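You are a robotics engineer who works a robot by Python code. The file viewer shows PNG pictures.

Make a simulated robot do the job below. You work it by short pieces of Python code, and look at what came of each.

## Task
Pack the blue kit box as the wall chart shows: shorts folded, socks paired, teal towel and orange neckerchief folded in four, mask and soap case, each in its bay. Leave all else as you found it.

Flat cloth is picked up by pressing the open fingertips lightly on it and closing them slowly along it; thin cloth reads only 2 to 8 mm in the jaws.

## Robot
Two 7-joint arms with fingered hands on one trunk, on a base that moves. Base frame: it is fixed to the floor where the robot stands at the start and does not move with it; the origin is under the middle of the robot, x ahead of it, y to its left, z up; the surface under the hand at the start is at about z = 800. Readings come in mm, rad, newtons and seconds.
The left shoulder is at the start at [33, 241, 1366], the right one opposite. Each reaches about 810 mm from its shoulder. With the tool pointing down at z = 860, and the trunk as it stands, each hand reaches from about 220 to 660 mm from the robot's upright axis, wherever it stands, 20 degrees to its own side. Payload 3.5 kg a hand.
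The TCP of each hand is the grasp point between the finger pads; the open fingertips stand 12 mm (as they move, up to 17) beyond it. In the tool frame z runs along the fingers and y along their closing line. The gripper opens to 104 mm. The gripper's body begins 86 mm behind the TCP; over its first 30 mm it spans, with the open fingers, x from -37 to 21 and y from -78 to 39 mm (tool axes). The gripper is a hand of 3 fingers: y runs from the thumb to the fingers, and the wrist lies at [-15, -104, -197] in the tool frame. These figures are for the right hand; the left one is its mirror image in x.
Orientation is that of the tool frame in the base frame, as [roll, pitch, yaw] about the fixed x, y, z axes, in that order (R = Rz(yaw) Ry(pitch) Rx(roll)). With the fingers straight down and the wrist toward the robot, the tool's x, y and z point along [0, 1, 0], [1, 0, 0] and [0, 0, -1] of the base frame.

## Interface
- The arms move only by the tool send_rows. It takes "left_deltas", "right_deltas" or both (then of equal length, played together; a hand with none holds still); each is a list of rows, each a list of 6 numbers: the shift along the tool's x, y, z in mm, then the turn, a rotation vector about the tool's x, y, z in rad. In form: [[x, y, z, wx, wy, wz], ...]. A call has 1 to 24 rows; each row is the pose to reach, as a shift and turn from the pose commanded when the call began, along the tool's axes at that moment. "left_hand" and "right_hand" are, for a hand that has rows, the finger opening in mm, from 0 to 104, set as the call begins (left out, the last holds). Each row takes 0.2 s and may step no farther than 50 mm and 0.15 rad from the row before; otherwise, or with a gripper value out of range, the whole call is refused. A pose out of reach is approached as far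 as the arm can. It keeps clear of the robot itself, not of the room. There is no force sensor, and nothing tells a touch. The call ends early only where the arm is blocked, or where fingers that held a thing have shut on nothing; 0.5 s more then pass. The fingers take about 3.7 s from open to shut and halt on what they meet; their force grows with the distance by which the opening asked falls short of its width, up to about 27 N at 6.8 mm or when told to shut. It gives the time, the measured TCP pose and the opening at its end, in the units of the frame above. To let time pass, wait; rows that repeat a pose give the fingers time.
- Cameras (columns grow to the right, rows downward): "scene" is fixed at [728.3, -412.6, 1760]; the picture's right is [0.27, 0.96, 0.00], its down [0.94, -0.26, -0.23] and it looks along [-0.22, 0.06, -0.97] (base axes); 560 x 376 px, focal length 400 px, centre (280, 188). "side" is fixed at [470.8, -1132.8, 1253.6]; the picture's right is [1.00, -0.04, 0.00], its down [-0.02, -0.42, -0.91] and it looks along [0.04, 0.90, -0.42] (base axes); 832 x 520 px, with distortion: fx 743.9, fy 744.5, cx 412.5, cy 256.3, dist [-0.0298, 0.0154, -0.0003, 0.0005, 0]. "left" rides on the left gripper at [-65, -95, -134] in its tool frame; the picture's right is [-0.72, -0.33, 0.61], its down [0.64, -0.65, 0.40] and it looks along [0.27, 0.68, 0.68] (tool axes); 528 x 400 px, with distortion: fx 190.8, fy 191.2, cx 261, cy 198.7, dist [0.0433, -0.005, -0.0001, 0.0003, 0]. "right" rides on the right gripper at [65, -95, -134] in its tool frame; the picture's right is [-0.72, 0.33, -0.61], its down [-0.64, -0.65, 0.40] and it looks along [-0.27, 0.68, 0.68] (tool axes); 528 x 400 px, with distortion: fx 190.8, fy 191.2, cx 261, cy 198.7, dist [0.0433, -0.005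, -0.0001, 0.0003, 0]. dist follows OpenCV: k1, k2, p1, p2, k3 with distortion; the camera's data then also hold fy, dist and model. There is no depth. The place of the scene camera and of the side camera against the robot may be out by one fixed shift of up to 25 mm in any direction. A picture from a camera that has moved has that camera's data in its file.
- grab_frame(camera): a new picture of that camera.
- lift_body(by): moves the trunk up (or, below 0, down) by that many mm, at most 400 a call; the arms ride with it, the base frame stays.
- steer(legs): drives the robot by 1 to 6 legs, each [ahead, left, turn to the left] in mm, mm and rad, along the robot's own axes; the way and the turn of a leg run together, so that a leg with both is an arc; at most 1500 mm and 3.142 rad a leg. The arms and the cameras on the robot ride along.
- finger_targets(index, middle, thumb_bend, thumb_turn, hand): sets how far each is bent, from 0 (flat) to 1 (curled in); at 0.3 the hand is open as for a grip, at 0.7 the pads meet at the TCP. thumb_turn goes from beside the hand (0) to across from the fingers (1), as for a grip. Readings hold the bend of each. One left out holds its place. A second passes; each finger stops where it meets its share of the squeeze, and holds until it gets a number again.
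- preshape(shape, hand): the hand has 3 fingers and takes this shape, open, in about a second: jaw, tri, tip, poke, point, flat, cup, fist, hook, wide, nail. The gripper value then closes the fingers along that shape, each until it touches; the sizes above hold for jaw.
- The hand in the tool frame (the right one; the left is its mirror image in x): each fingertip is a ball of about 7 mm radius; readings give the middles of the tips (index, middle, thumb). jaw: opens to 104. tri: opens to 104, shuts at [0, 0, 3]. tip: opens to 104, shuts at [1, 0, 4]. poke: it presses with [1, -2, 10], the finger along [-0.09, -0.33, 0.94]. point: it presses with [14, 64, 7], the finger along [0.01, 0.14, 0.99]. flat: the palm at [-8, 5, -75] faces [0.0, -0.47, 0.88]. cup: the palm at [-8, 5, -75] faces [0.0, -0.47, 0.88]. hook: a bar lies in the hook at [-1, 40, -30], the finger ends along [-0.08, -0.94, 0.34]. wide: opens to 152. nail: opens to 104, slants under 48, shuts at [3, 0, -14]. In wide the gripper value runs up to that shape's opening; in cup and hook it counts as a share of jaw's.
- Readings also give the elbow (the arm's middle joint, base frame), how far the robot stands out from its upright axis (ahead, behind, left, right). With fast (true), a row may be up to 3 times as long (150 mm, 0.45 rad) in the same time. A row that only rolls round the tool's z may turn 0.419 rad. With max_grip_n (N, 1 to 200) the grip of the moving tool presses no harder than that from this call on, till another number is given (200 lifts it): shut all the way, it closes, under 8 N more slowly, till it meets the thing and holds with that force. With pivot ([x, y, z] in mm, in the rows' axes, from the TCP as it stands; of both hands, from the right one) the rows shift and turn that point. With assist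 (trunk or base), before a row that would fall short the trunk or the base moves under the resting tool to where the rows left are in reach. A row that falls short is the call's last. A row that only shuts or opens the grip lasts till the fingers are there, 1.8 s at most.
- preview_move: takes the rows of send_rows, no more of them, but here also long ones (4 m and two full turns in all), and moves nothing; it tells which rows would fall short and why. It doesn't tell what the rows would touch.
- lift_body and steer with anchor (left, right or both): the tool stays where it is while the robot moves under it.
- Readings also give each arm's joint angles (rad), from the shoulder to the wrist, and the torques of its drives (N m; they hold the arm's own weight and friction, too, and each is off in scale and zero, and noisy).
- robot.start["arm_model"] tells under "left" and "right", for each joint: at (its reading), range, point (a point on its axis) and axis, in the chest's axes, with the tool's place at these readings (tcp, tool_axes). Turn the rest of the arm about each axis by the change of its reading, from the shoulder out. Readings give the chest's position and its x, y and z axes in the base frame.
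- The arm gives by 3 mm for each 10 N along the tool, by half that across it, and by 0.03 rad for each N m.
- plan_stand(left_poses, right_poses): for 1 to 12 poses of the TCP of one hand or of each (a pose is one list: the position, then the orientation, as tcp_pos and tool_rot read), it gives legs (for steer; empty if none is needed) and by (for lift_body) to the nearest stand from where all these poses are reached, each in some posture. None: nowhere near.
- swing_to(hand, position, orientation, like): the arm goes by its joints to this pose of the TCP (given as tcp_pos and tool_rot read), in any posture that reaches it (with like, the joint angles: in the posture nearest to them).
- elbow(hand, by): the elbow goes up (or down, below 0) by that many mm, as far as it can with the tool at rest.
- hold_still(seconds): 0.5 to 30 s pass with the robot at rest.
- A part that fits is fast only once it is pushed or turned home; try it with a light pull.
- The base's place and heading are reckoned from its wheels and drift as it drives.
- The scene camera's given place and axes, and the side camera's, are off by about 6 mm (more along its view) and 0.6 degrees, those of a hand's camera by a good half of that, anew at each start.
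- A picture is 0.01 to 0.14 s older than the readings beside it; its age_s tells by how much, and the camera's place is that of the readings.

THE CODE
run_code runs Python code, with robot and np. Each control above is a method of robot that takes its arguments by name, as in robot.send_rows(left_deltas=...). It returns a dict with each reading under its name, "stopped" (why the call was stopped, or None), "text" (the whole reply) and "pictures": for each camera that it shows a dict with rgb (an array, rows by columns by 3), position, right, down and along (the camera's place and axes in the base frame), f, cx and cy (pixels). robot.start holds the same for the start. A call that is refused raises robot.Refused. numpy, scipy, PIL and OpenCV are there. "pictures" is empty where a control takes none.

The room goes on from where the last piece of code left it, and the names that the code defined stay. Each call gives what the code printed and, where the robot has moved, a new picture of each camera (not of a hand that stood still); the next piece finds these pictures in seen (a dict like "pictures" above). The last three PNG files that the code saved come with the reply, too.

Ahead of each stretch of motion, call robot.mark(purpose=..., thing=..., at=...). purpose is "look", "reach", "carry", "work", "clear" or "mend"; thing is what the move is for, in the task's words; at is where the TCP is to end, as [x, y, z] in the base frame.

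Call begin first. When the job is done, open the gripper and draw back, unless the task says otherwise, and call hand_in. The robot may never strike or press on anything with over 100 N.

Request:
begin()

```text
The code runs in /workdir/runs/start0.
time_s: 0.0
left_tcp_pos: [345.5, -26.3, 1041.1]
left_tool_rot: [3.142, 0.0, 1.571]
left_grip_width: 103.7
left_shape: jaw
left_bend: [0.3, 0.3, 0.3, 0.97]
left_fingertips: [[-5.3, 58.6, 2.4], [10.9, 58.7, 3.5], [-0.1, -59.3, 2.0]]
left_joint angles: [1.37, 0.126, -1.836, 2.047, 0.635, -1.691, 1.986]
left_joint torques: [11.69, -1.63, 5.32, 1.89, -0.68, -0.27, -0.02]
left_elbow: [325.0, 251.0, 1288.9]
right_tcp_pos: [322.8, -324.0, 971.2]
right_tool_rot: [-3.14, 0.0, 1.571]
right_grip_width: 103.7
right_shape: jaw
right_bend: [0.3, 0.3, 0.3, 0.97]
right_fingertips: [[6.3, 58.1, 3.5], [-11.5, 58.9, 4.6], [0.5, -59.1, 1.5]]
right_joint angles: [-0.421, 0.663, 0.073, 2.304, 0.386, -1.154, 0.415]
right_joint torques: [1.11, 6.29, 3.84, 3.64, -0.17, 0.4, 0.06]
right_elbow: [-46.0, -428.0, 1142.0]
trunk travel left (down, up): [-461.0, 293.0]
robot x, y, heading: [-1.3, 3.5, 0.0]
stands out: [420.0, 240.0, 320.0, 500.0]
chest position: [12.5, 0.0, 1367.2]
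chest axes: [[0.9994, 0.0, -0.0348], [0.0, 1.0, 0.0], [0.0348, 0.0, 0.9994]]
at 0 s; pictures: scene, right, left, side
```

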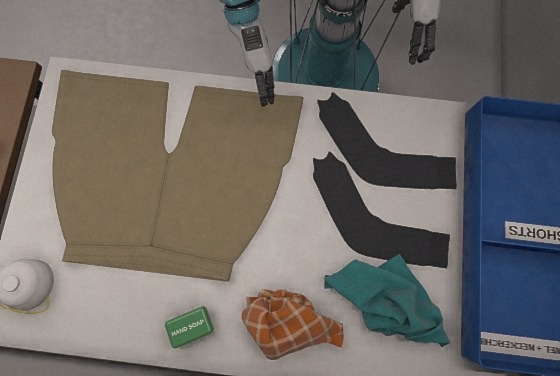

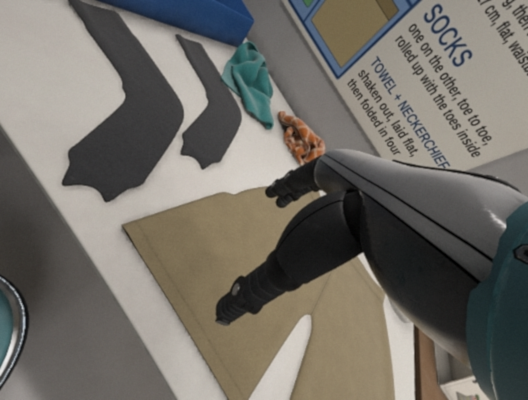

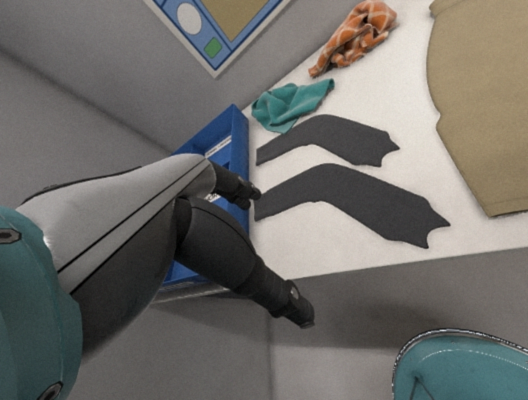

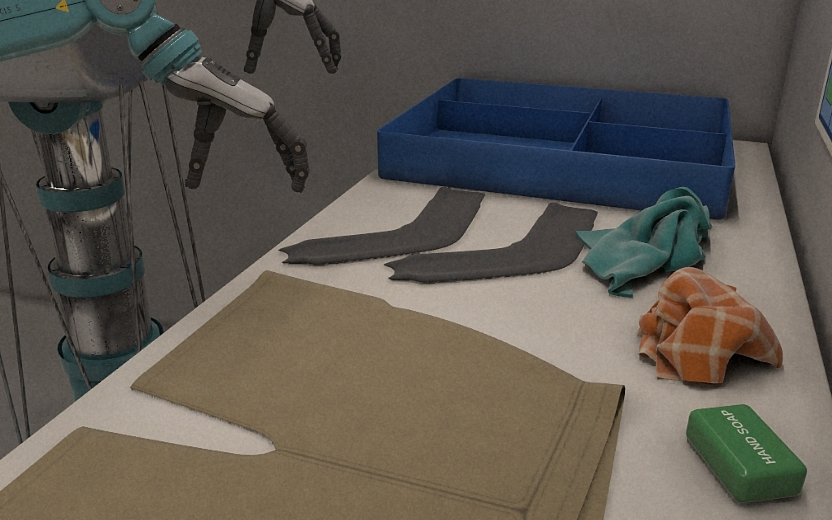

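```python
import numpy as np, cv2, json
from PIL import Image
s=robot.start
print([k for k in s.keys()])
for k,p in s['pictures'].items():
    print(k,{a:(b if a!='rgb' else b.shape) for a,b in p.items()})
print(json.dumps(s['arm_model'],default=lambda o:o.tolist()))
def save(img,name,sc=2):
    Image.fromarray(img).resize((int(img.shape[1]*sc),int(img.shape[0]*sc)),Image.LANCZOS).save(name)
save(s['pictures']['scene']['rgb'],'a.png',3)
save(s['pictures']['right']['rgb'],'b.png',3)
save(s['pictures']['left']['rgb'],'c.png',3)
```

```text
['stopped', 'text', 'time_s', 'left_tcp_pos', 'left_tool_rot', 'left_grip_width', 'left_shape', 'left_bend', 'left_fingertips', 'left_joint angles', 'left_joint torques', 'left_elbow', 'right_tcp_pos', 'right_tool_rot', 'right_grip_width', 'right_shape', 'right_bend', 'right_fingertips', 'right_joint angles', 'right_joint torques', 'right_elbow', 'trunk travel left (down, up)', 'robot x, y, heading', 'stands out', 'chest position', 'chest axes', 'pictures', 'arm_model']
scene {'position': array([ 728.3, -412.6, 1760. ]), 'right': array([0.2658, 0.964 , 0.    ]), 'down': array([ 0.9379, -0.2586, -0.2311]), 'along': array([-0.2228,  0.0614, -0.9729]), 'f': 400.1, 'cx': 280.0, 'cy': 188.0, 'age_s': 0.105, 'rgb': (376, 560, 3)}
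right {'position': array([ 228. , -258.8, 1104.4]), 'right': array([ 0.3271, -0.7184,  0.6138]), 'down': array([-0.6527, -0.6416, -0.403 ]), 'along': array([ 0.6834, -0.2688, -0.6788]), 'f': 190.8, 'cx': 261.0, 'cy': 198.7, 'fy': 191.2, 'dist': array([ 0.0433, -0.005 , -0.0001,  0.0003,  0.    ]), 'model': 'radial', 'age_s': 0.032, 'rgb': (400, 528, 3)}
left {'position': array([ 249.9,  -91. , 1174.9]), 'right': array([-0.3263, -0.719 , -0.6136]), 'down': array([-0.6527,  0.641 , -0.4039]), 'along': array([ 0.6838,  0.2686, -0.6785]), 'f': 190.8, 'cx': 261.0, 'cy': 198.7, 'fy': 191.2, 'dist': array([ 0.0433, -0.005 , -0.0001,  0.0003,  0.    ]), 'model': 'radial', 'age_s': 0.036, 'rgb': (400, 528, 3)}
side {'position': array([  470.8, -1132.8,  1253.6]), 'right': array([ 0.9991, -0.042 ,  0.    ]), 'down': array([-0.0178, -0.4236, -0.9057]), 'along': array([ 0.038 ,  0.9049, -0.424 ]), 'f': 743.9, 'cx': 412.5, 'cy': 256.3, 'fy': 744.5, 'dist': array([-0.0298,  0.0154, -0.0003,  0.0005,  0.    ]), 'model': 'radial', 'age_s': 0.06, 'rgb': (520, 832, 3)}
{"left": {"at": [1.37043, 0.12584, -1.83644, 2.04797, 0.63513, -1.6914, 1.98653], "range": [[-1.15192, 2.96706], [-0.40143, 2.56563], [-2.56563, 2.56563], [0.03491, 2.51327], [-2.86234, 2.86234], [-2.00713, 2.00713], [-3.00197, 3.00197]], "point": [[20.0, 173.5, 0.0], [20.0, 240.5, 0.0], [108.0, 251.9, -17.9], [315.1, 250.9, -67.6], [306.3, 160.5, -90.6], [232.9, -11.4, -120.7], [267.5, -11.3, -163.5]], "axis": [[0.0, -1.0, 0.0], [0.199, 0.0, 0.98], [-0.9722, -0.1255, 0.1975], [-0.2243, 0.2605, -0.939], [0.3875, 0.908, 0.1593], [-0.7111, 0.4044, -0.5751], [-0.629, -0.0004, 0.7774]], "slides": [false, false, false, false, false, false, false], "tcp": [344.1, -26.3, -314.3], "tool_axes": [[0.0003, 1.0, 0.0008], [0.9994, -0.0003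, 0.0345], [0.0345, 0.0007, -0.9994]]}, "right": {"at": [-0.41993, 0.6634, 0.07261, 2.30471, 0.38502, -1.15366, 0.41609], "range": [[-1.15192, 2.96706], [-0.40143, 2.56563], [-2.56563, 2.56563], [0.03491, 2.51327], [-2.86234, 2.86234], [-2.00713, 2.00713], [-3.00197, 3.00197]], "point": [[20.0, -173.5, 0.0], [20.0, -240.5, 0.0], [-9.1, -296.2, -65.1], [-50.2, -427.9, -227.5], [41.5, -409.2, -231.2], [212.8, -339.1, -191.4], [247.3, -339.1, -234.1]], "axis": [[0.0, -1.0, 0.0], [-0.9131, 0.0, 0.4077], [-0.3212, -0.6158, -0.7194], [0.1842, -0.7858, 0.5904], [0.9049, 0.3701, 0.2102], [0.3148, -0.9144, 0.2544], [0.6285, -0.0001, -0.7778]], "slides": [false, false, false, false, false, false, false], "tcp": [323.8, -324.0, -385.0], "tool_axes": [[-0.0005, 1.0, -0.0005], [0.9994, 0.0005, 0.0338], [0.0338, -0.0004, -0.9994]]}}
at 0 s; pictures: a.png, b.png, c.png
```

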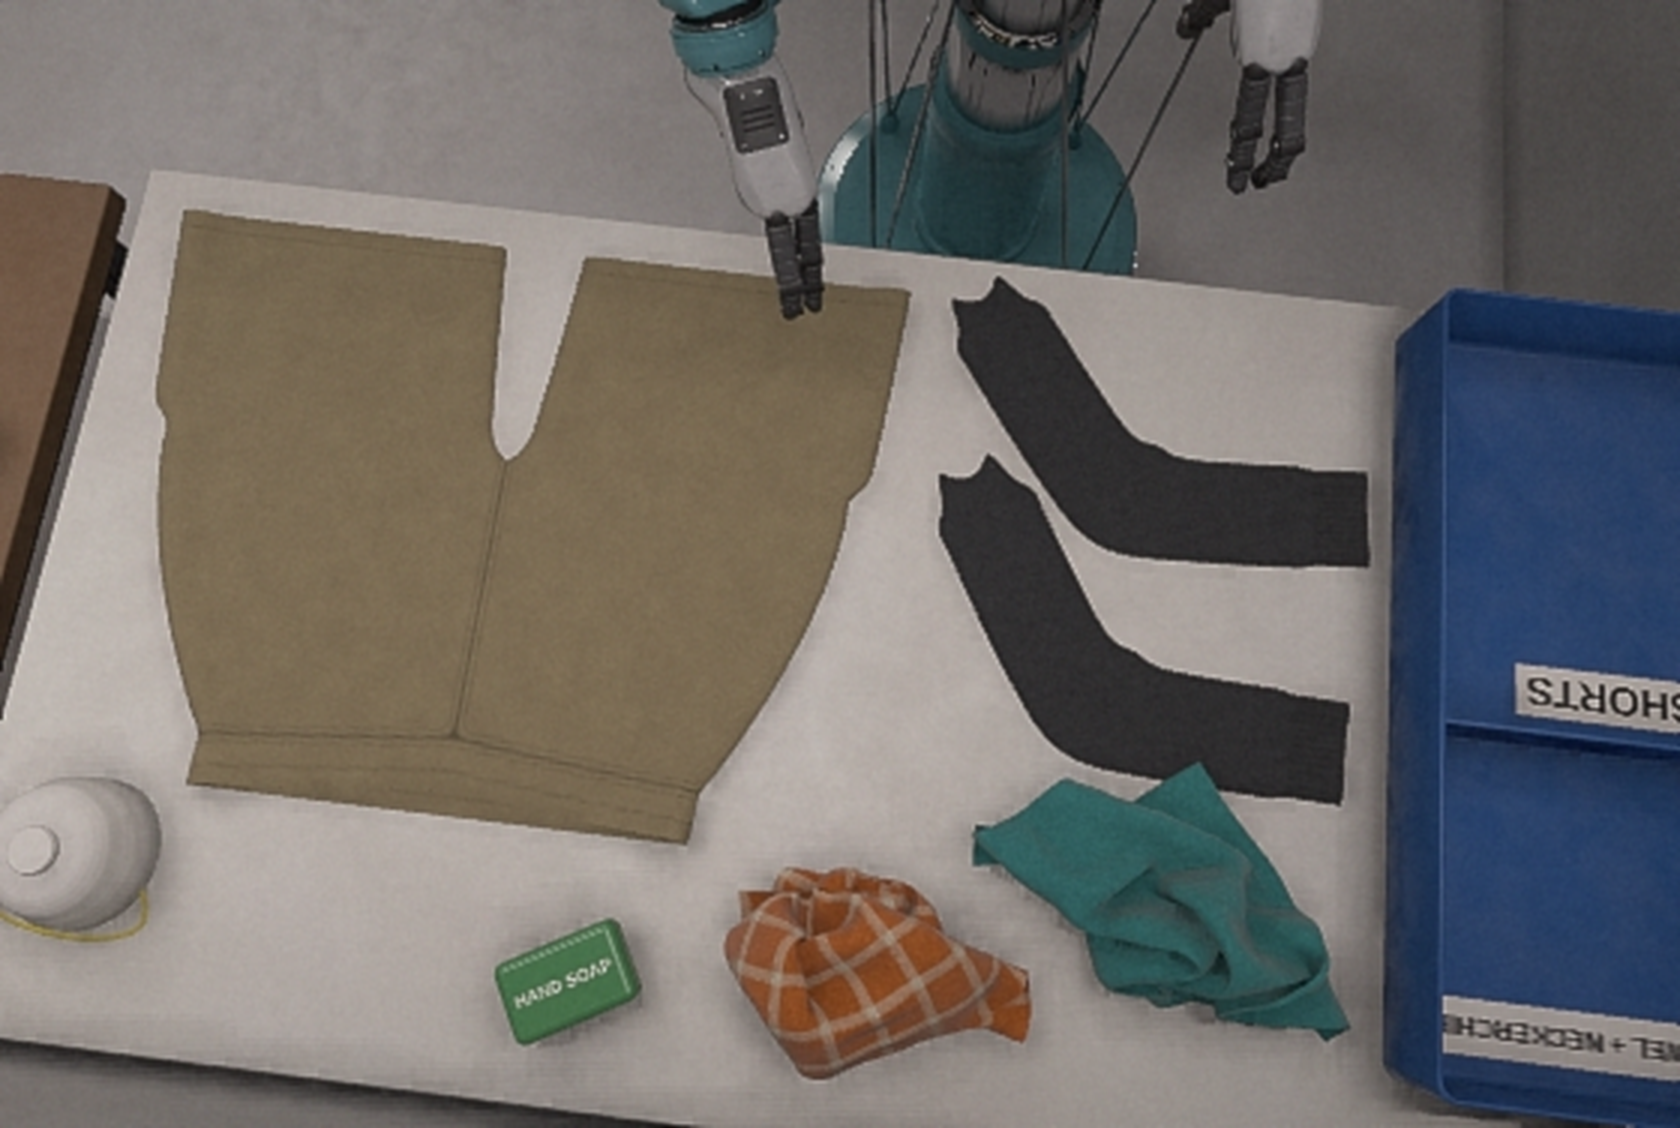

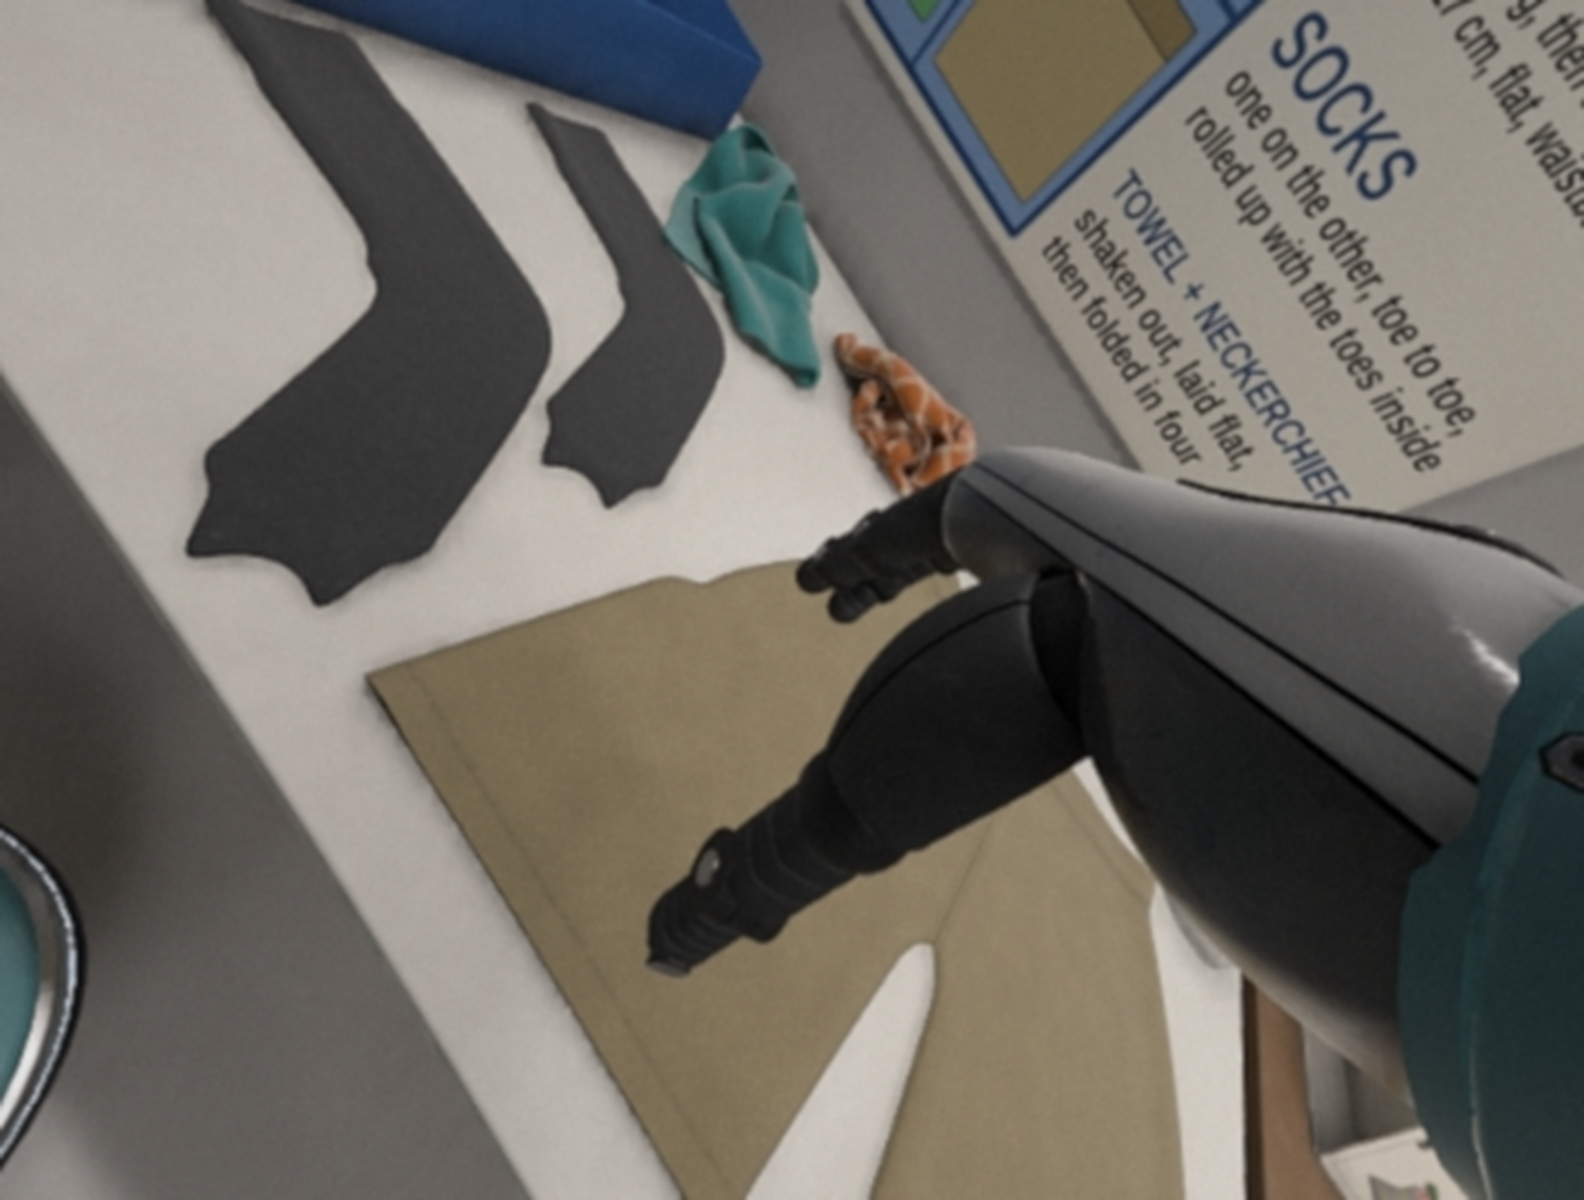

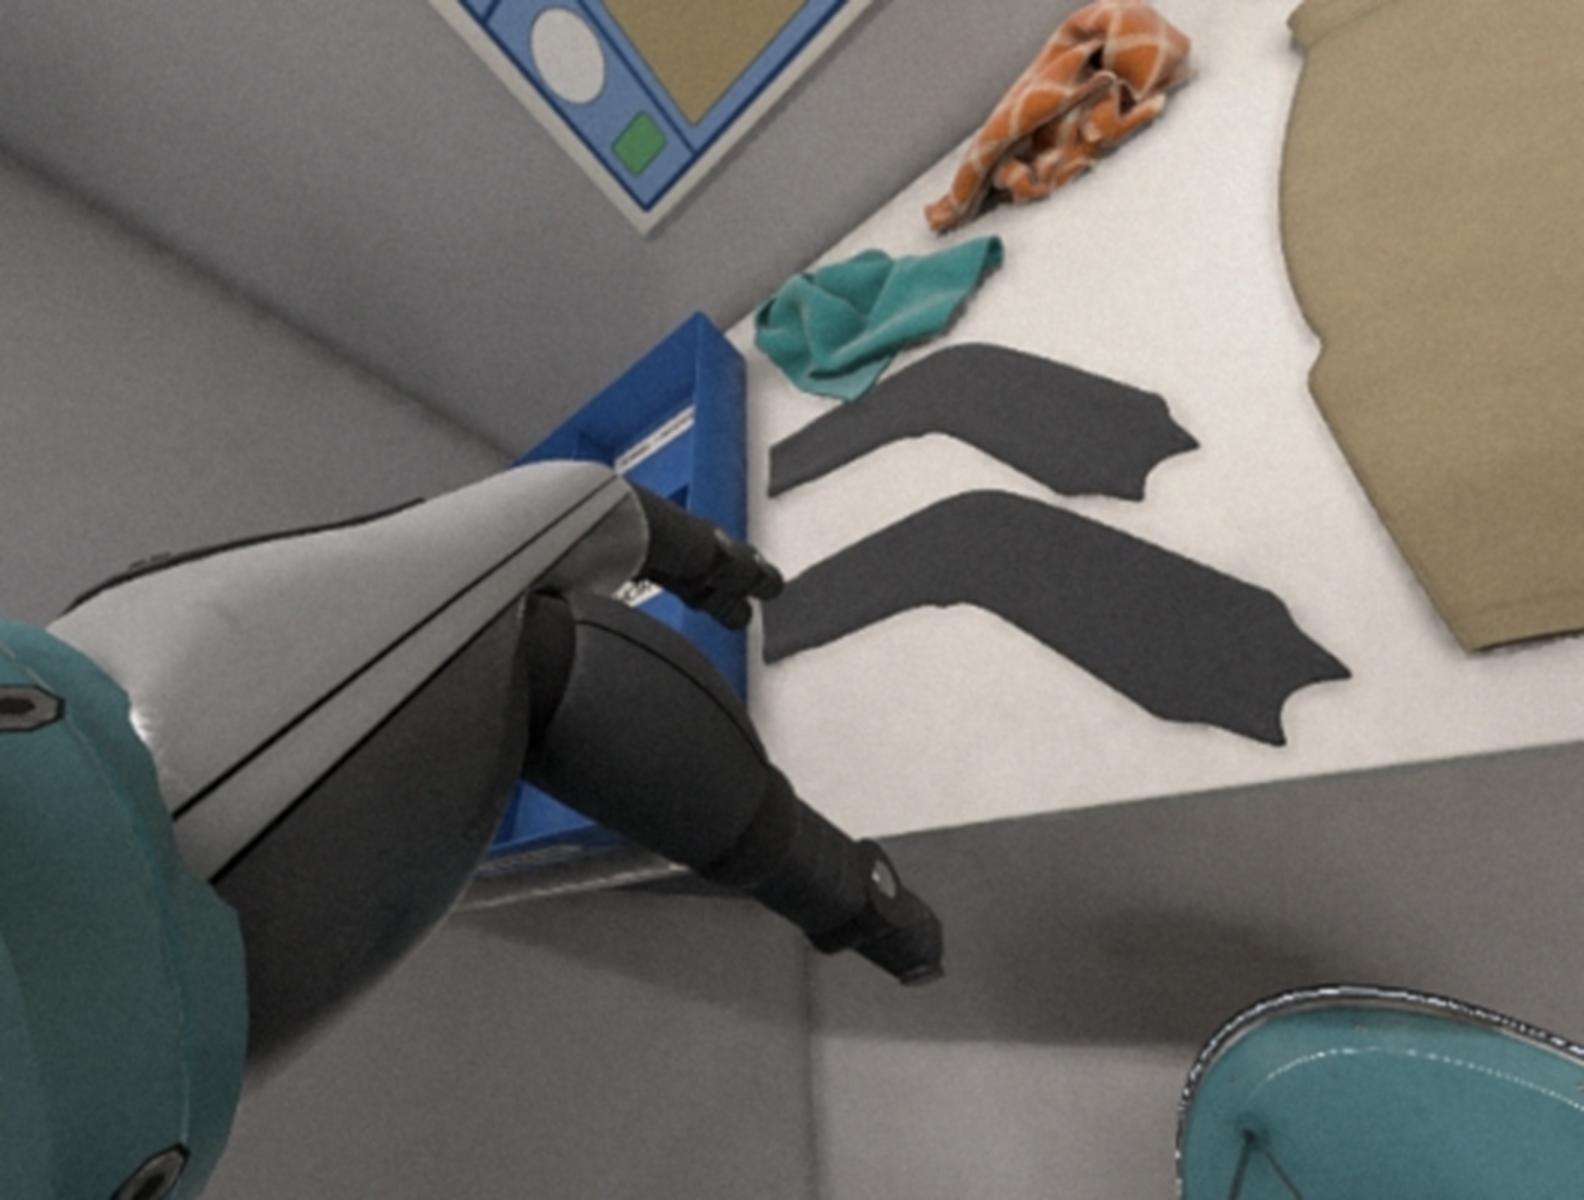

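```python
from scipy.spatial.transform import Rotation as Rot, Slerp
from PIL import ImageDraw
def KD(p):
    K=np.array([[p['f'],0,p['cx']],[0,p.get('fy',p['f']),p['cy']],[0,0,1.]])
    return K,np.array(p.get('dist',np.zeros(5)),float)
def Rc(p): return np.array([p['right'],p['down'],p['along']],float)
def proj(p,X):
    X=np.atleast_2d(np.array(X,float)); c=(X-p['position'])@Rc(p).T
    K,D=KD(p); z=np.maximum(c[:,2],1e-6); x=c[:,0]/z;y=c[:,1]/z
    r2=x*x+y*y; r2c=np.minimum(r2,5)
    k=1+D[0]*r2c+D[1]*r2c**2+D[4]*r2c**3
    xd=x*k+2*D[2]*x*y+D[3]*(r2+2*x*x); yd=y*k+D[2]*(r2+2*y*y)+2*D[3]*x*y
    uv=np.c_[K[0,0]*xd+K[0,2],K[1,1]*yd+K[1,2]]
    uv[c[:,2]<=1]=-1e4
    return uv
def ray(p,uv):
    K,D=KD(p); uv=np.atleast_2d(np.array(uv,float))
    n=cv2.undistortPointsIter(uv.reshape(-1,1,2),K,D,None,None,(cv2.TERM_CRITERIA_COUNT|cv2.TERM_CRITERIA_EPS,50,1e-9)).reshape(-1,2)
    d=np.c_[n,np.ones(len(n))]@Rc(p); return d/np.linalg.norm(d,axis=1,keepdims=True)
def onz(p,uv,z=800):
    d=ray(p,uv); t=(z-p['position'][2])/d[:,2]; return p['position']+d*t[:,None]
def tri(obs):
    A=np.zeros((3,3));b=np.zeros(3);L=[]
    for p,uv in obs:
        d=ray(p,uv)[0]; M=np.eye(3)-np.outer(d,d); A+=M;b+=M@p['position'];L.append((M,p['position']))
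    X=np.linalg.solve(A,b); return X,[round(float(np.linalg.norm(M@(X-o))),1) for M,o in L]
def ortho(p,xr,yr,z=800,sc=1.0,grid=50,name=None,pts=None):
    # up = +x, left = +y
    H=int((xr[1]-xr[0])*sc);W=int((yr[1]-yr[0])*sc)
    xs=xr[1]-(np.arange(H)+.5)/sc; ys=yr[1]-(np.arange(W)+.5)/sc
    XX,YY=np.meshgrid(xs,ys,indexing='ij')
    uv=proj(p,np.c_[XX.ravel(),YY.ravel(),np.full(XX.size,z)]).astype(np.float32)
    im=cv2.remap(p['rgb'],uv[:,0].reshape(H,W),uv[:,1].reshape(H,W),cv2.INTER_CUBIC)
    I=Image.fromarray(im)
    if grid:
        d=ImageDraw.Draw(I,'RGBA')
        for x in range(int(np.ceil(xr[0]/grid)*grid),int(xr[1]),grid):
            r=(xr[1]-x)*sc; d.line([(0,r),(W,r)],fill=(255,255,0,70)); d.text((2,r-11),str(x),fill=(255,0,0,255))
        for y in range(int(np.ceil(yr[0]/grid)*grid),int(yr[1]),grid):
            c=(yr[1]-y)*sc; d.line([(c,0),(c,H)],fill=(255,255,0,70)); d.text((c+2,2),str(y),fill=(255,0,0,255))
    if pts is not None:
        d=ImageDraw.Draw(I,'RGBA')
        for q in pts:
            c=(yr[1]-q[1])*sc;r=(xr[1]-q[0])*sc; d.ellipse([c-3,r-3,c+3,r+3],outline=(255,0,255,255))
    if name: I.save(name)
    return I
P0=s['pictures']
ortho(P0['scene'],(150,1000),(-1100,450),sc=1.1,name='a.png')
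ortho(P0['side'],(150,1000),(-900,700),sc=1.1,name='b.png')
save(P0['side']['rgb'],'c.png',2)
# triangulate
for nm,o in {'hemL':[('scene',(909/3,292/3)),('right',(368/3,678/3)),('left',(1470/3,650/3)),('side',(267,270))],
 'toe1':[('scene',(999/3,277/3)),('right',(188/3,552/3)),('left',(1283/3,744/3)),('side',(279,250))],
 'toe1b':[('scene',(952/3,299/3)),('right',(319/3,604/3)),('left',(1351/3,676/3)),('side',(282,263))],
 'toe2':[('scene',(989/3,455/3)),('right',(543/3,461/3)),('left',(1143/3,499/3)),('side',(384,266))],
 'cuff2':[('scene',(1349/3,704/3)),('right',(529/3,103/3)),('left',(770/3,497/3)),('side',(549,203))],
 }.items():
    o=[(P0[c],np.array(u)-(0.33 if c!='side' else 0)) for c,u in o]
    print(nm,tri(o),tri(o[1:3]))
    for p,u in o: print('   ',onz(p,u,802).round())
```

```text
hemL (array([ 310.31784307, -224.74397391,  816.40264598]), [15.6, 7.0, 8.7, 4.9]) (array([ 316.99996988, -219.68229021,  809.56374631]), [1.7, 1.7])
    [[ 290. -231.  802.]]
    [[ 321. -219.  802.]]
    [[ 317. -222.  802.]]
    [[ 309. -205.  802.]]
toe1 (array([ 315.40553681, -147.61218796,  812.70174891]), [14.4, 6.6, 7.1, 7.3]) (array([ 320.60320682, -142.00863676,  809.99484458]), [1.6, 1.6])
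    [[ 297. -151.  802.]]
    [[ 325. -139.  802.]]
    [[ 321. -143.  802.]]
    [[ 317. -139.  802.]]
toe1b (array([ 325.04371119, -190.35818425,  811.92788758]), [16.2, 7.8, 8.3, 6.9]) (array([ 331.2041155 , -184.26540983,  808.48637827]), [2.0, 2.0])
    [[ 306. -197.  802.]]
    [[ 336. -183.  802.]]
    [[ 331. -185.  802.]]
    [[ 327. -183.  802.]]
toe2 (array([ 465.31326283, -201.2208156 ,  810.48920085]), [14.5, 7.8, 6.8, 8.4]) (array([ 468.79153962, -195.32647315,  812.84397838]), [1.9, 1.9])
    [[ 451. -207.  802.]]
    [[ 480. -193.  802.]]
    [[ 473. -197.  802.]]
    [[ 470. -199.  802.]]
cuff2 (array([735.71578502,   8.31148947, 815.99955382]), [10.5, 4.5, 6.0, 9.4]) (array([741.33633684,  14.44340679, 815.18893588]), [1.9, 1.9])
    [[727.   9. 802.]]
    [[768.  27. 802.]]
    [[756.  19. 802.]]
    [[751.  34. 802.]]
at 0 s; pictures: a.png, b.png, c.png
```

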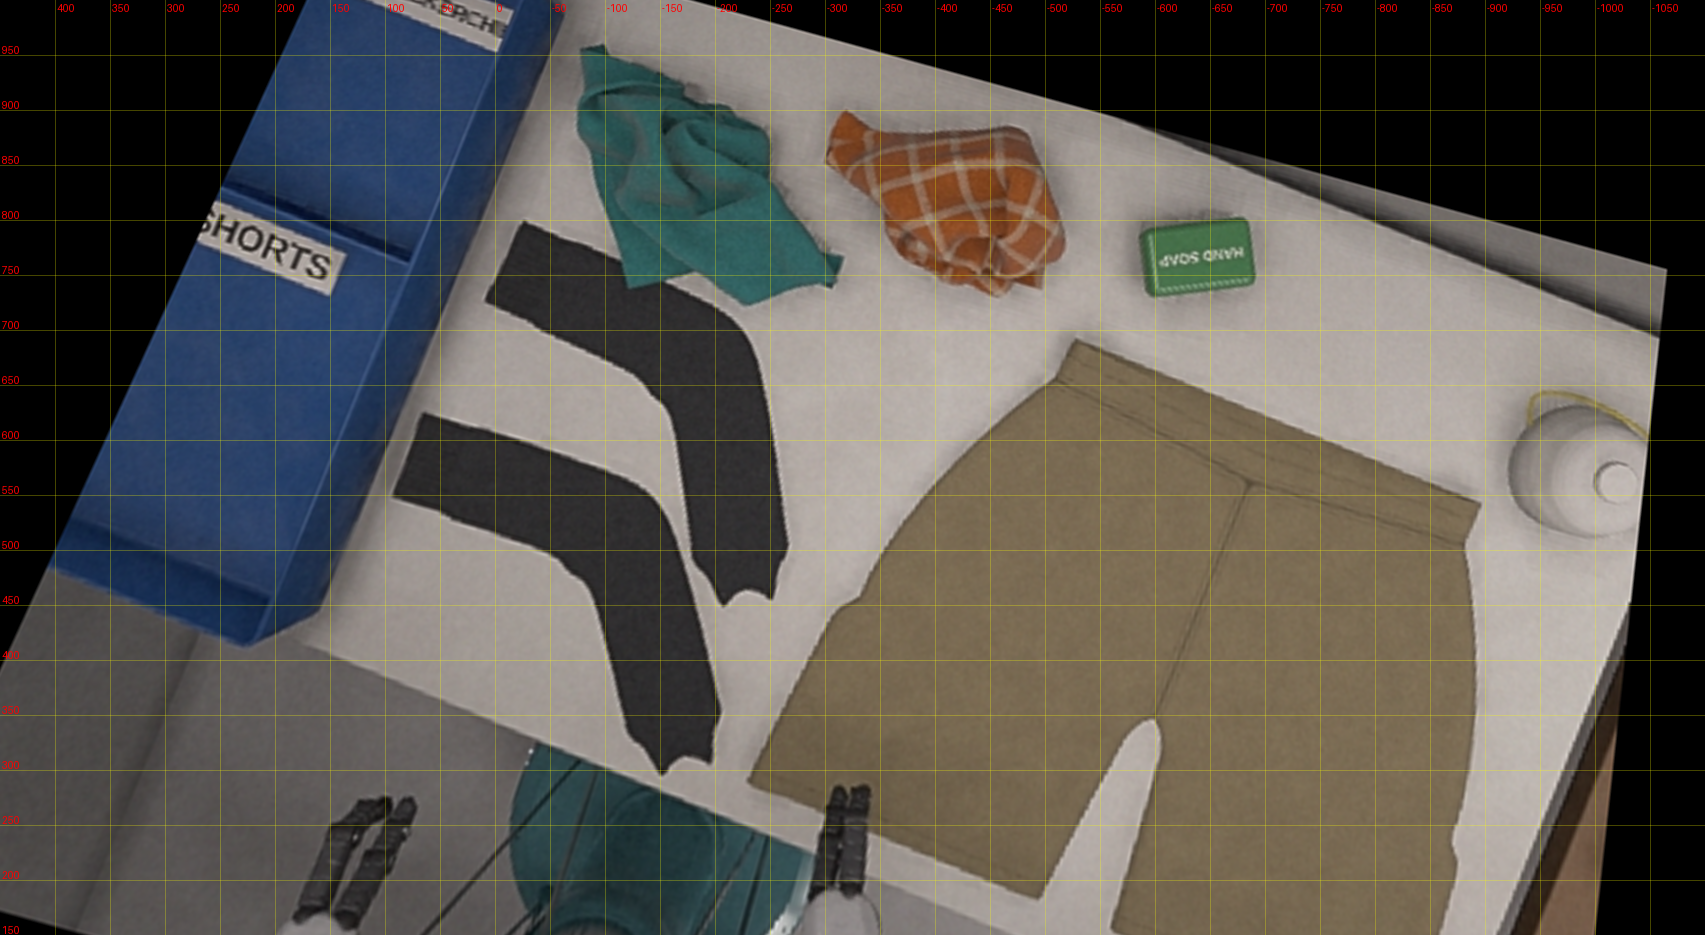

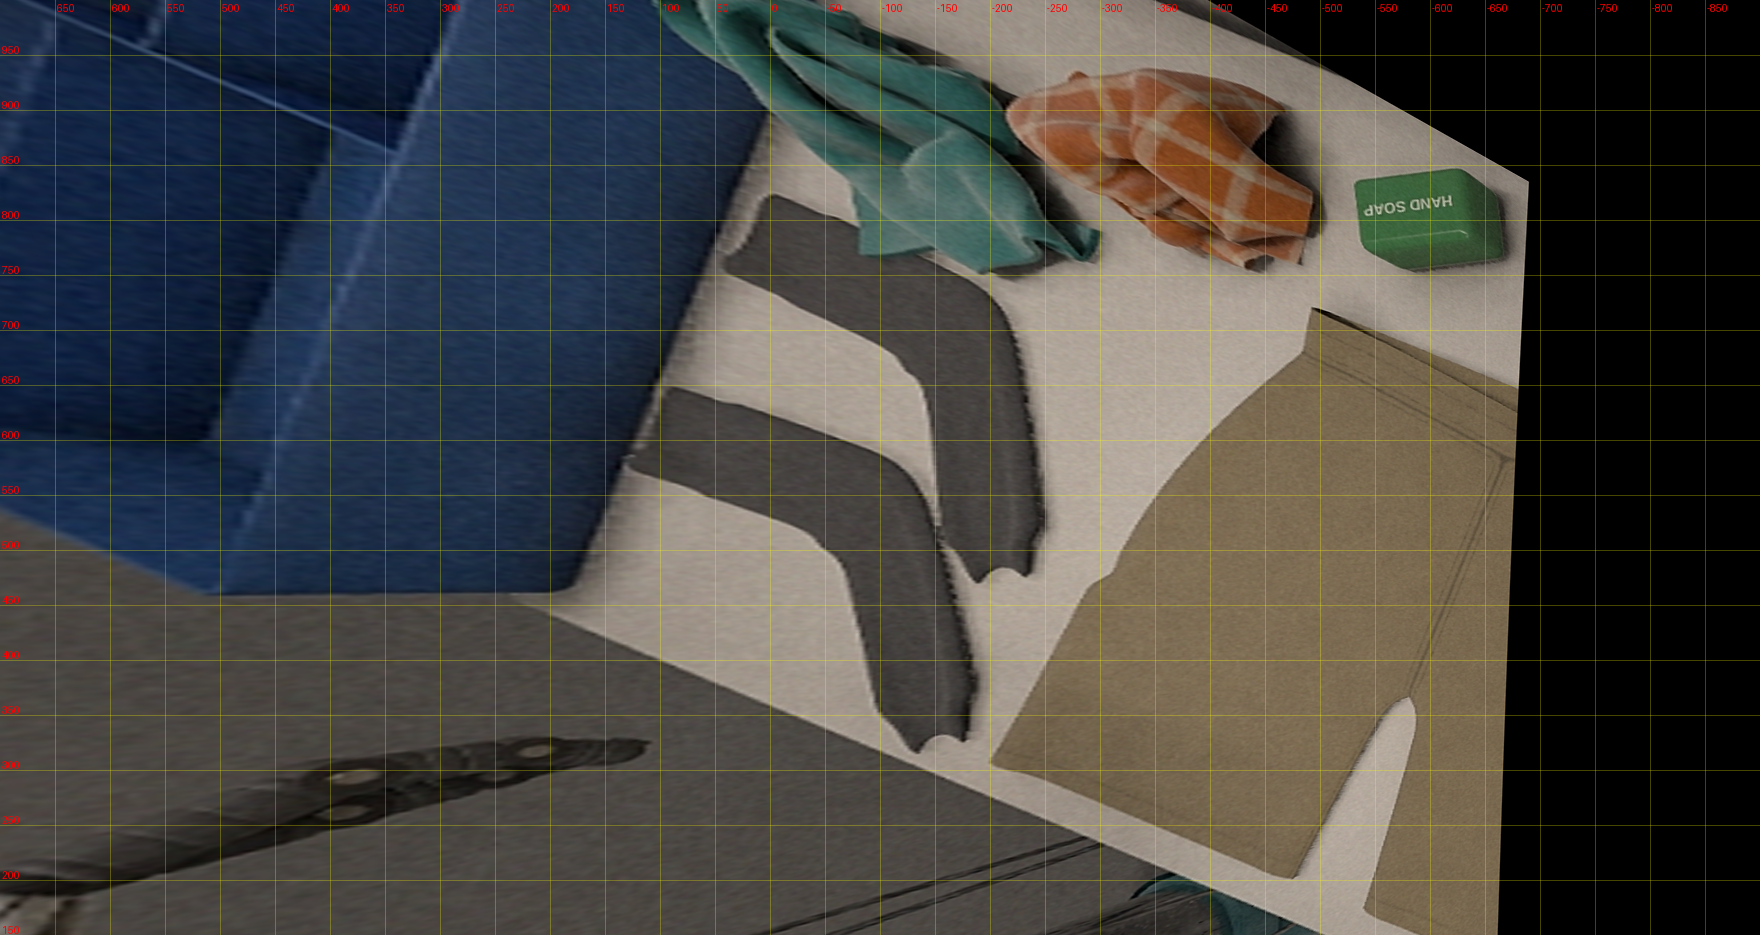

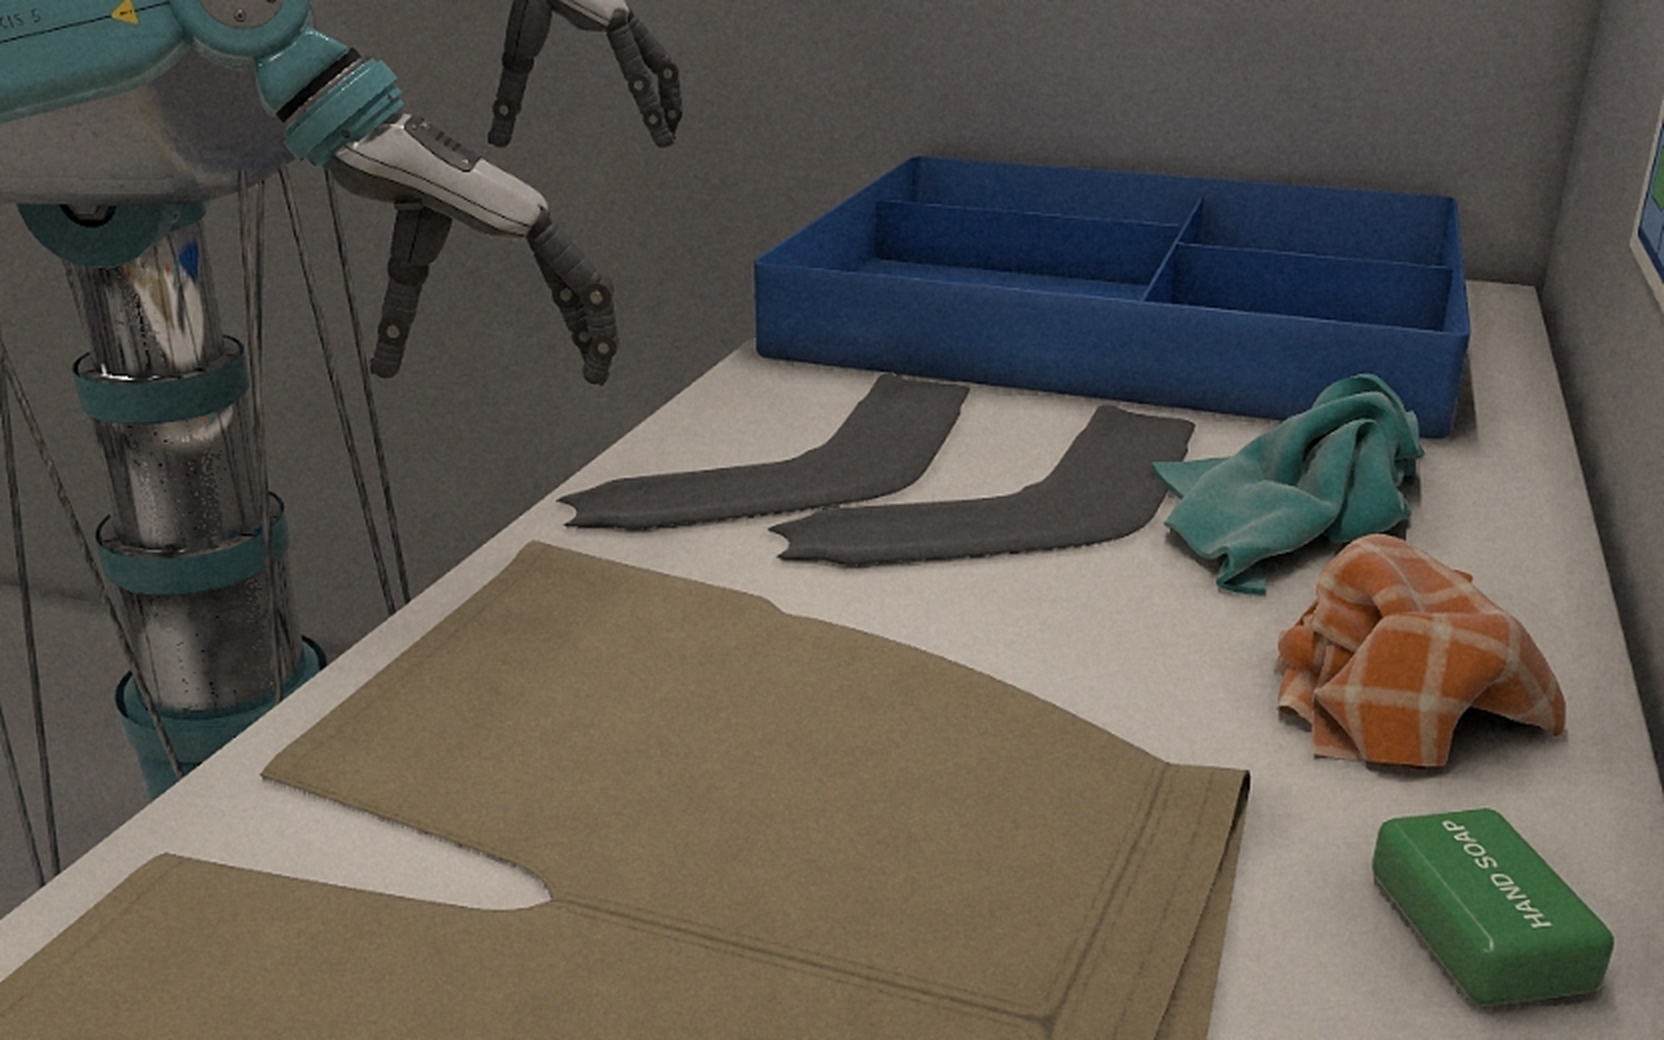

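```python
print(tri([(P0['left'],(647/3,236/3)),(P0['side'],(1630/2,245/2))]))
print(tri([(P0['left'],(647/3,211/3)),(P0['side'],(1639/2,236/2))]))
# table front edge from scene
e=onz(P0['scene'],np.array([[150,171],[1400,307]])/3-.33,800);print(e, np.degrees(np.arctan2(*(e[1]-e[0])[[0,1]])))
e=onz(P0['left'],np.array([[890,836],[1584,740]])/3-.33,800);print(e, np.degrees(np.arctan2(*(e[0]-e[1])[[0,1]])))
e=onz(P0['right'],np.array([[0,372],[535,1200]])/3-.33,800);print(e, np.degrees(np.arctan2(*(e[0]-e[1])[[0,1]])))
e=onz(P0['side'],np.array([[752,340],[0,922]])/2-.25,800);print(e, np.degrees(np.arctan2(*(e[0]-e[1])[[0,1]])))
e=onz(P0['side'],np.array([[1535,287],[1664,790]])/2-.25,800);print(e, np.degrees(np.arctan2(*(e[0]-e[1])[[0,1]])))
def pose(r,h): return np.array(r[h+'_tcp_pos'],float),Rot.from_euler('xyz',r[h+'_tool_rot'])
for h in('left','right'):
    p,R=pose(s,h); tips=p+R.apply(np.array(s[h+'_fingertips']))
    print(h,tips.round(),'\n scene',(proj(P0['scene'],tips)*3+1).round(),'\n side',(proj(P0['side'],tips)*2+.5).round())
```

```text
(array([1126.1356259 ,  -59.76697986,  960.89335111]), [1.6, 1.6])
(array([1119.10891478,  -80.73776142,  976.39300303]), [1.5, 1.5])
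[[  -3.35727715 -849.95472489  800.        ]
 [ 415.72656519  175.88354359  800.        ]] 22.22139858811512
[[ 388.5904996    66.06800934  800.        ]
 [ 273.94527144 -215.94047838  800.        ]] 22.123272580644734
[[ 343.62139797  -52.55454076  800.        ]
 [ 202.96230772 -398.50960858  800.        ]] 22.12577210636069
[[ 457.5372235   228.34211239  800.        ]
 [ 116.76926975 -588.15880798  800.        ]] 22.653294606566973
[[1296.21531803  374.52841953  800.        ]
 [ 930.74609607 -520.61708971  800.        ]] 22.209168405537568
left [[ 404.  -32. 1039.]
 [ 404.  -15. 1038.]
 [ 286.  -26. 1039.]] 
 scene [[1264.  210.]
 [1287.  205.]
 [1212.   58.]] 
 side [[671. 142.]
 [672. 140.]
 [510. 142.]]
right [[ 381. -318.  968.]
 [ 382. -335.  967.]
 [ 264. -324.  970.]] 
 scene [[840. 330.]
 [816. 338.]
 [790. 187.]] 
 side [[610. 366.]
 [609. 378.]
 [402. 369.]]
at 0 s; pictures: none, as the robot has not moved
```

```python
TH=np.radians(-22.2)
RT=Rot.from_euler('z',TH)
def T2B(p): return RT.apply(np.array(p,float))
def B2T(p): return RT.inv().apply(np.array(p,float))
R0=Rot.from_matrix(np.array([[0,1,0],[1,0,0],[0,0,-1.]]).T)
cmd={h:pose(s,h) for h in('left','right')}
last=s
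def sync(r,hands=('left','right')):
    global last; last=r
    for h in hands: cmd[h]=pose(r,h)
def rows_of(h,poses):
    p0,Q0=cmd[h]
    return [list(map(float,np.r_[Q0.inv().apply(p-p0),(Q0.inv()*Q).as_rotvec()])) for p,Q in poses]
def brief(r):
    print('t',r['time_s'],'stopped',r['stopped'])
    for h in('left','right'):
        p,Q=pose(r,h); print(' ',h,'T',B2T(p).round(1),'w',r[h+'_grip_width'],'err',(p-cmd[h][0]).round(1),round((Q*cmd[h][1].inv()).magnitude(),3),'q',np.round(r[h+'_joint angles'],2))
    print('  base',r['robot x, y, heading'],'chest',r['chest position'],'trunk',r['trunk travel left (down, up)'])
p,Q=cmd['right']
w=p+Q.apply([-15,-104,-197])
poses=[]
for a in [0.08,0.22,0.36,0.5,0.6,0.65]:
    Q2=Rot.from_euler('y',-a)*Q
    poses.append((w+np.array([0,0,30*a])-Q2.apply([-15,-104,-197]),Q2))
print(poses[-1][0])
rw=rows_of('right',poses)
print(robot.preview_move(right_deltas=rw)['text'])
robot.mark(purpose='look',thing='wall chart',at=poses[-1][0].tolist())
r=robot.send_rows(right_deltas=rw); cmd['right']=poses[-1]; last=r; brief(r)
pc=robot.grab_frame(camera='right')
print(pc.keys())
pc=pc['pictures']['right']; PC=pc
# rectify onto wall
def wall(p,u=1065,vr=(-900,500),zr=(850,1750),sc=1.2):
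    H=int((zr[1]-zr[0])*sc);W=int((vr[1]-vr[0])*sc)
    ZZ,VV=np.meshgrid(zr[1]-np.arange(H)/sc,vr[1]-np.arange(W)/sc,indexing='ij')
    uv=proj(p,T2B(np.c_[np.full(ZZ.size,u),VV.ravel(),ZZ.ravel()])).astype(np.float32)
    return cv2.remap(p['rgb'],uv[:,0].reshape(H,W),uv[:,1].reshape(H,W),cv2.INTER_CUBIC)
Image.fromarray(wall(pc)).save('a.png')
```

```text
[ 420.97915593 -324.         1093.65279393]
every row is in reach
right fingertips at the last pose, as now bent (base frame): [[469.0, -318.0, 1126.0], [470.0, -335.0, 1126.0], [375.0, -324.0, 1056.0]]
t 1.6 stopped None
  left T [ 329.8  106.2 1041.1] w 103.7 err [0. 0. 0.] 0.0 q [ 1.37  0.13 -1.84  2.05  0.64 -1.69  1.99]
  right T [ 511.7 -141.2 1094.2] w 103.7 err [-0.6 -0.1  0.5] 0.002 q [-0.38  0.51  0.18  2.36  0.17 -0.67  0.39]
  base [-1.3, 3.5, 0.0] chest [12.5, 0.1, 1367.2] trunk [-461.0, 293.0]
dict_keys(['stopped', 'text', 'taken', 'pictures'])
at 2 s; pictures: scene, right, side, a.png
```

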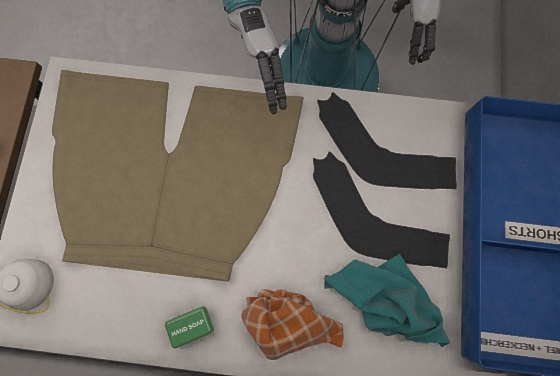

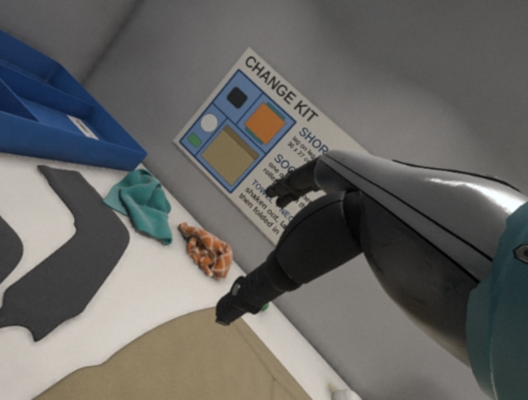

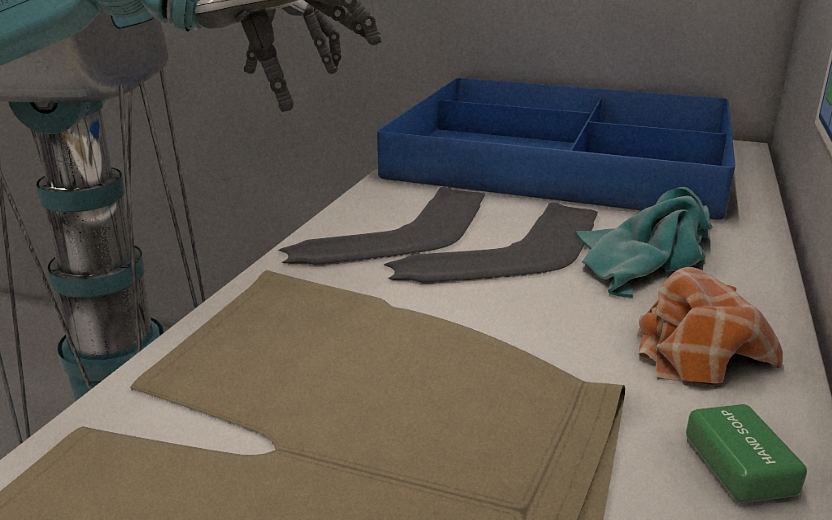

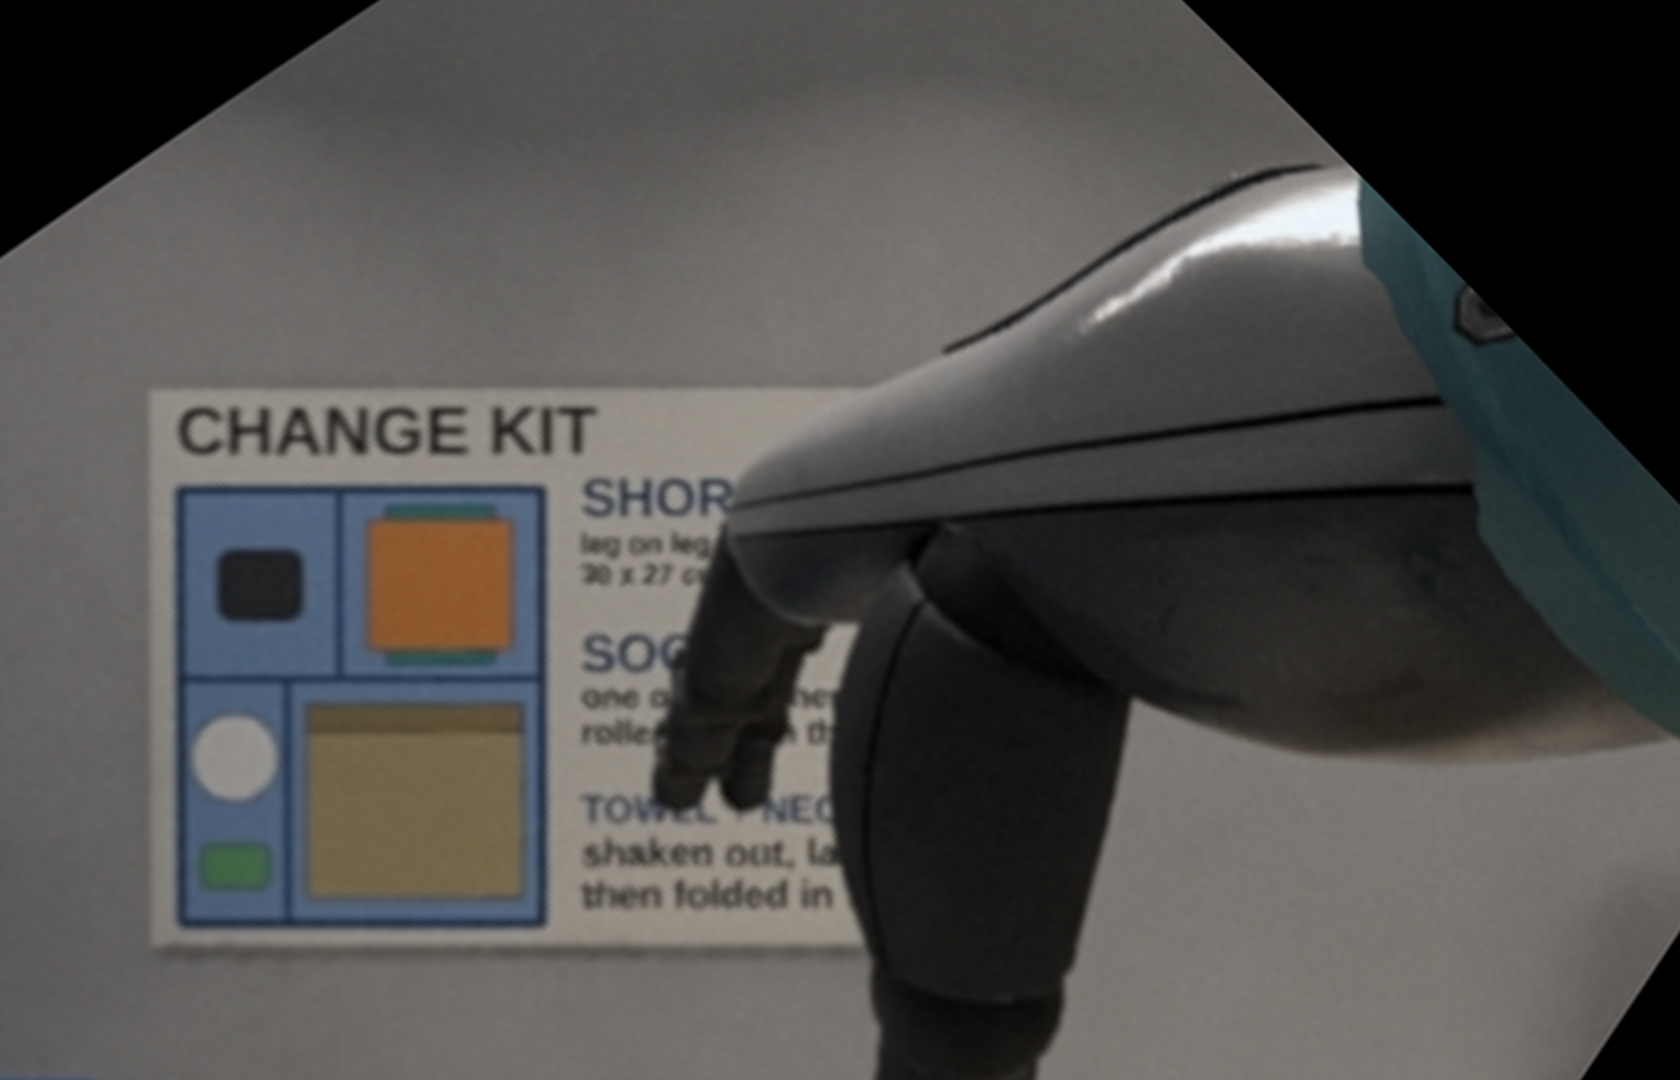

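```python
a=wall(P0['right'],vr=(-500,450),zr=(900,1480),sc=1.5); b=wall(P0['left'],vr=(-500,450),zr=(900,1480),sc=1.5)
Image.fromarray(a).save('a.png')
def orthoT(p,ur,vr,z=803,sc=1.0,grid=50,name=None,pts=None,gain=1.0):
    q=dict(p); 
    for k in('position','right','down','along'): q[k]=B2T(p[k])
    if gain!=1: q['rgb']=np.clip(p['rgb'].astype(float)*gain,0,255).astype(np.uint8)
    return ortho(q,ur,vr,z,sc,grid,name,pts)
orthoT(P0['scene'],(250,1100),(-850,550),sc=1.3,name='b.png')
save(PC['rgb'],'c.png',3)
```

```text
at 2 s; pictures: a.png, b.png, c.png
```

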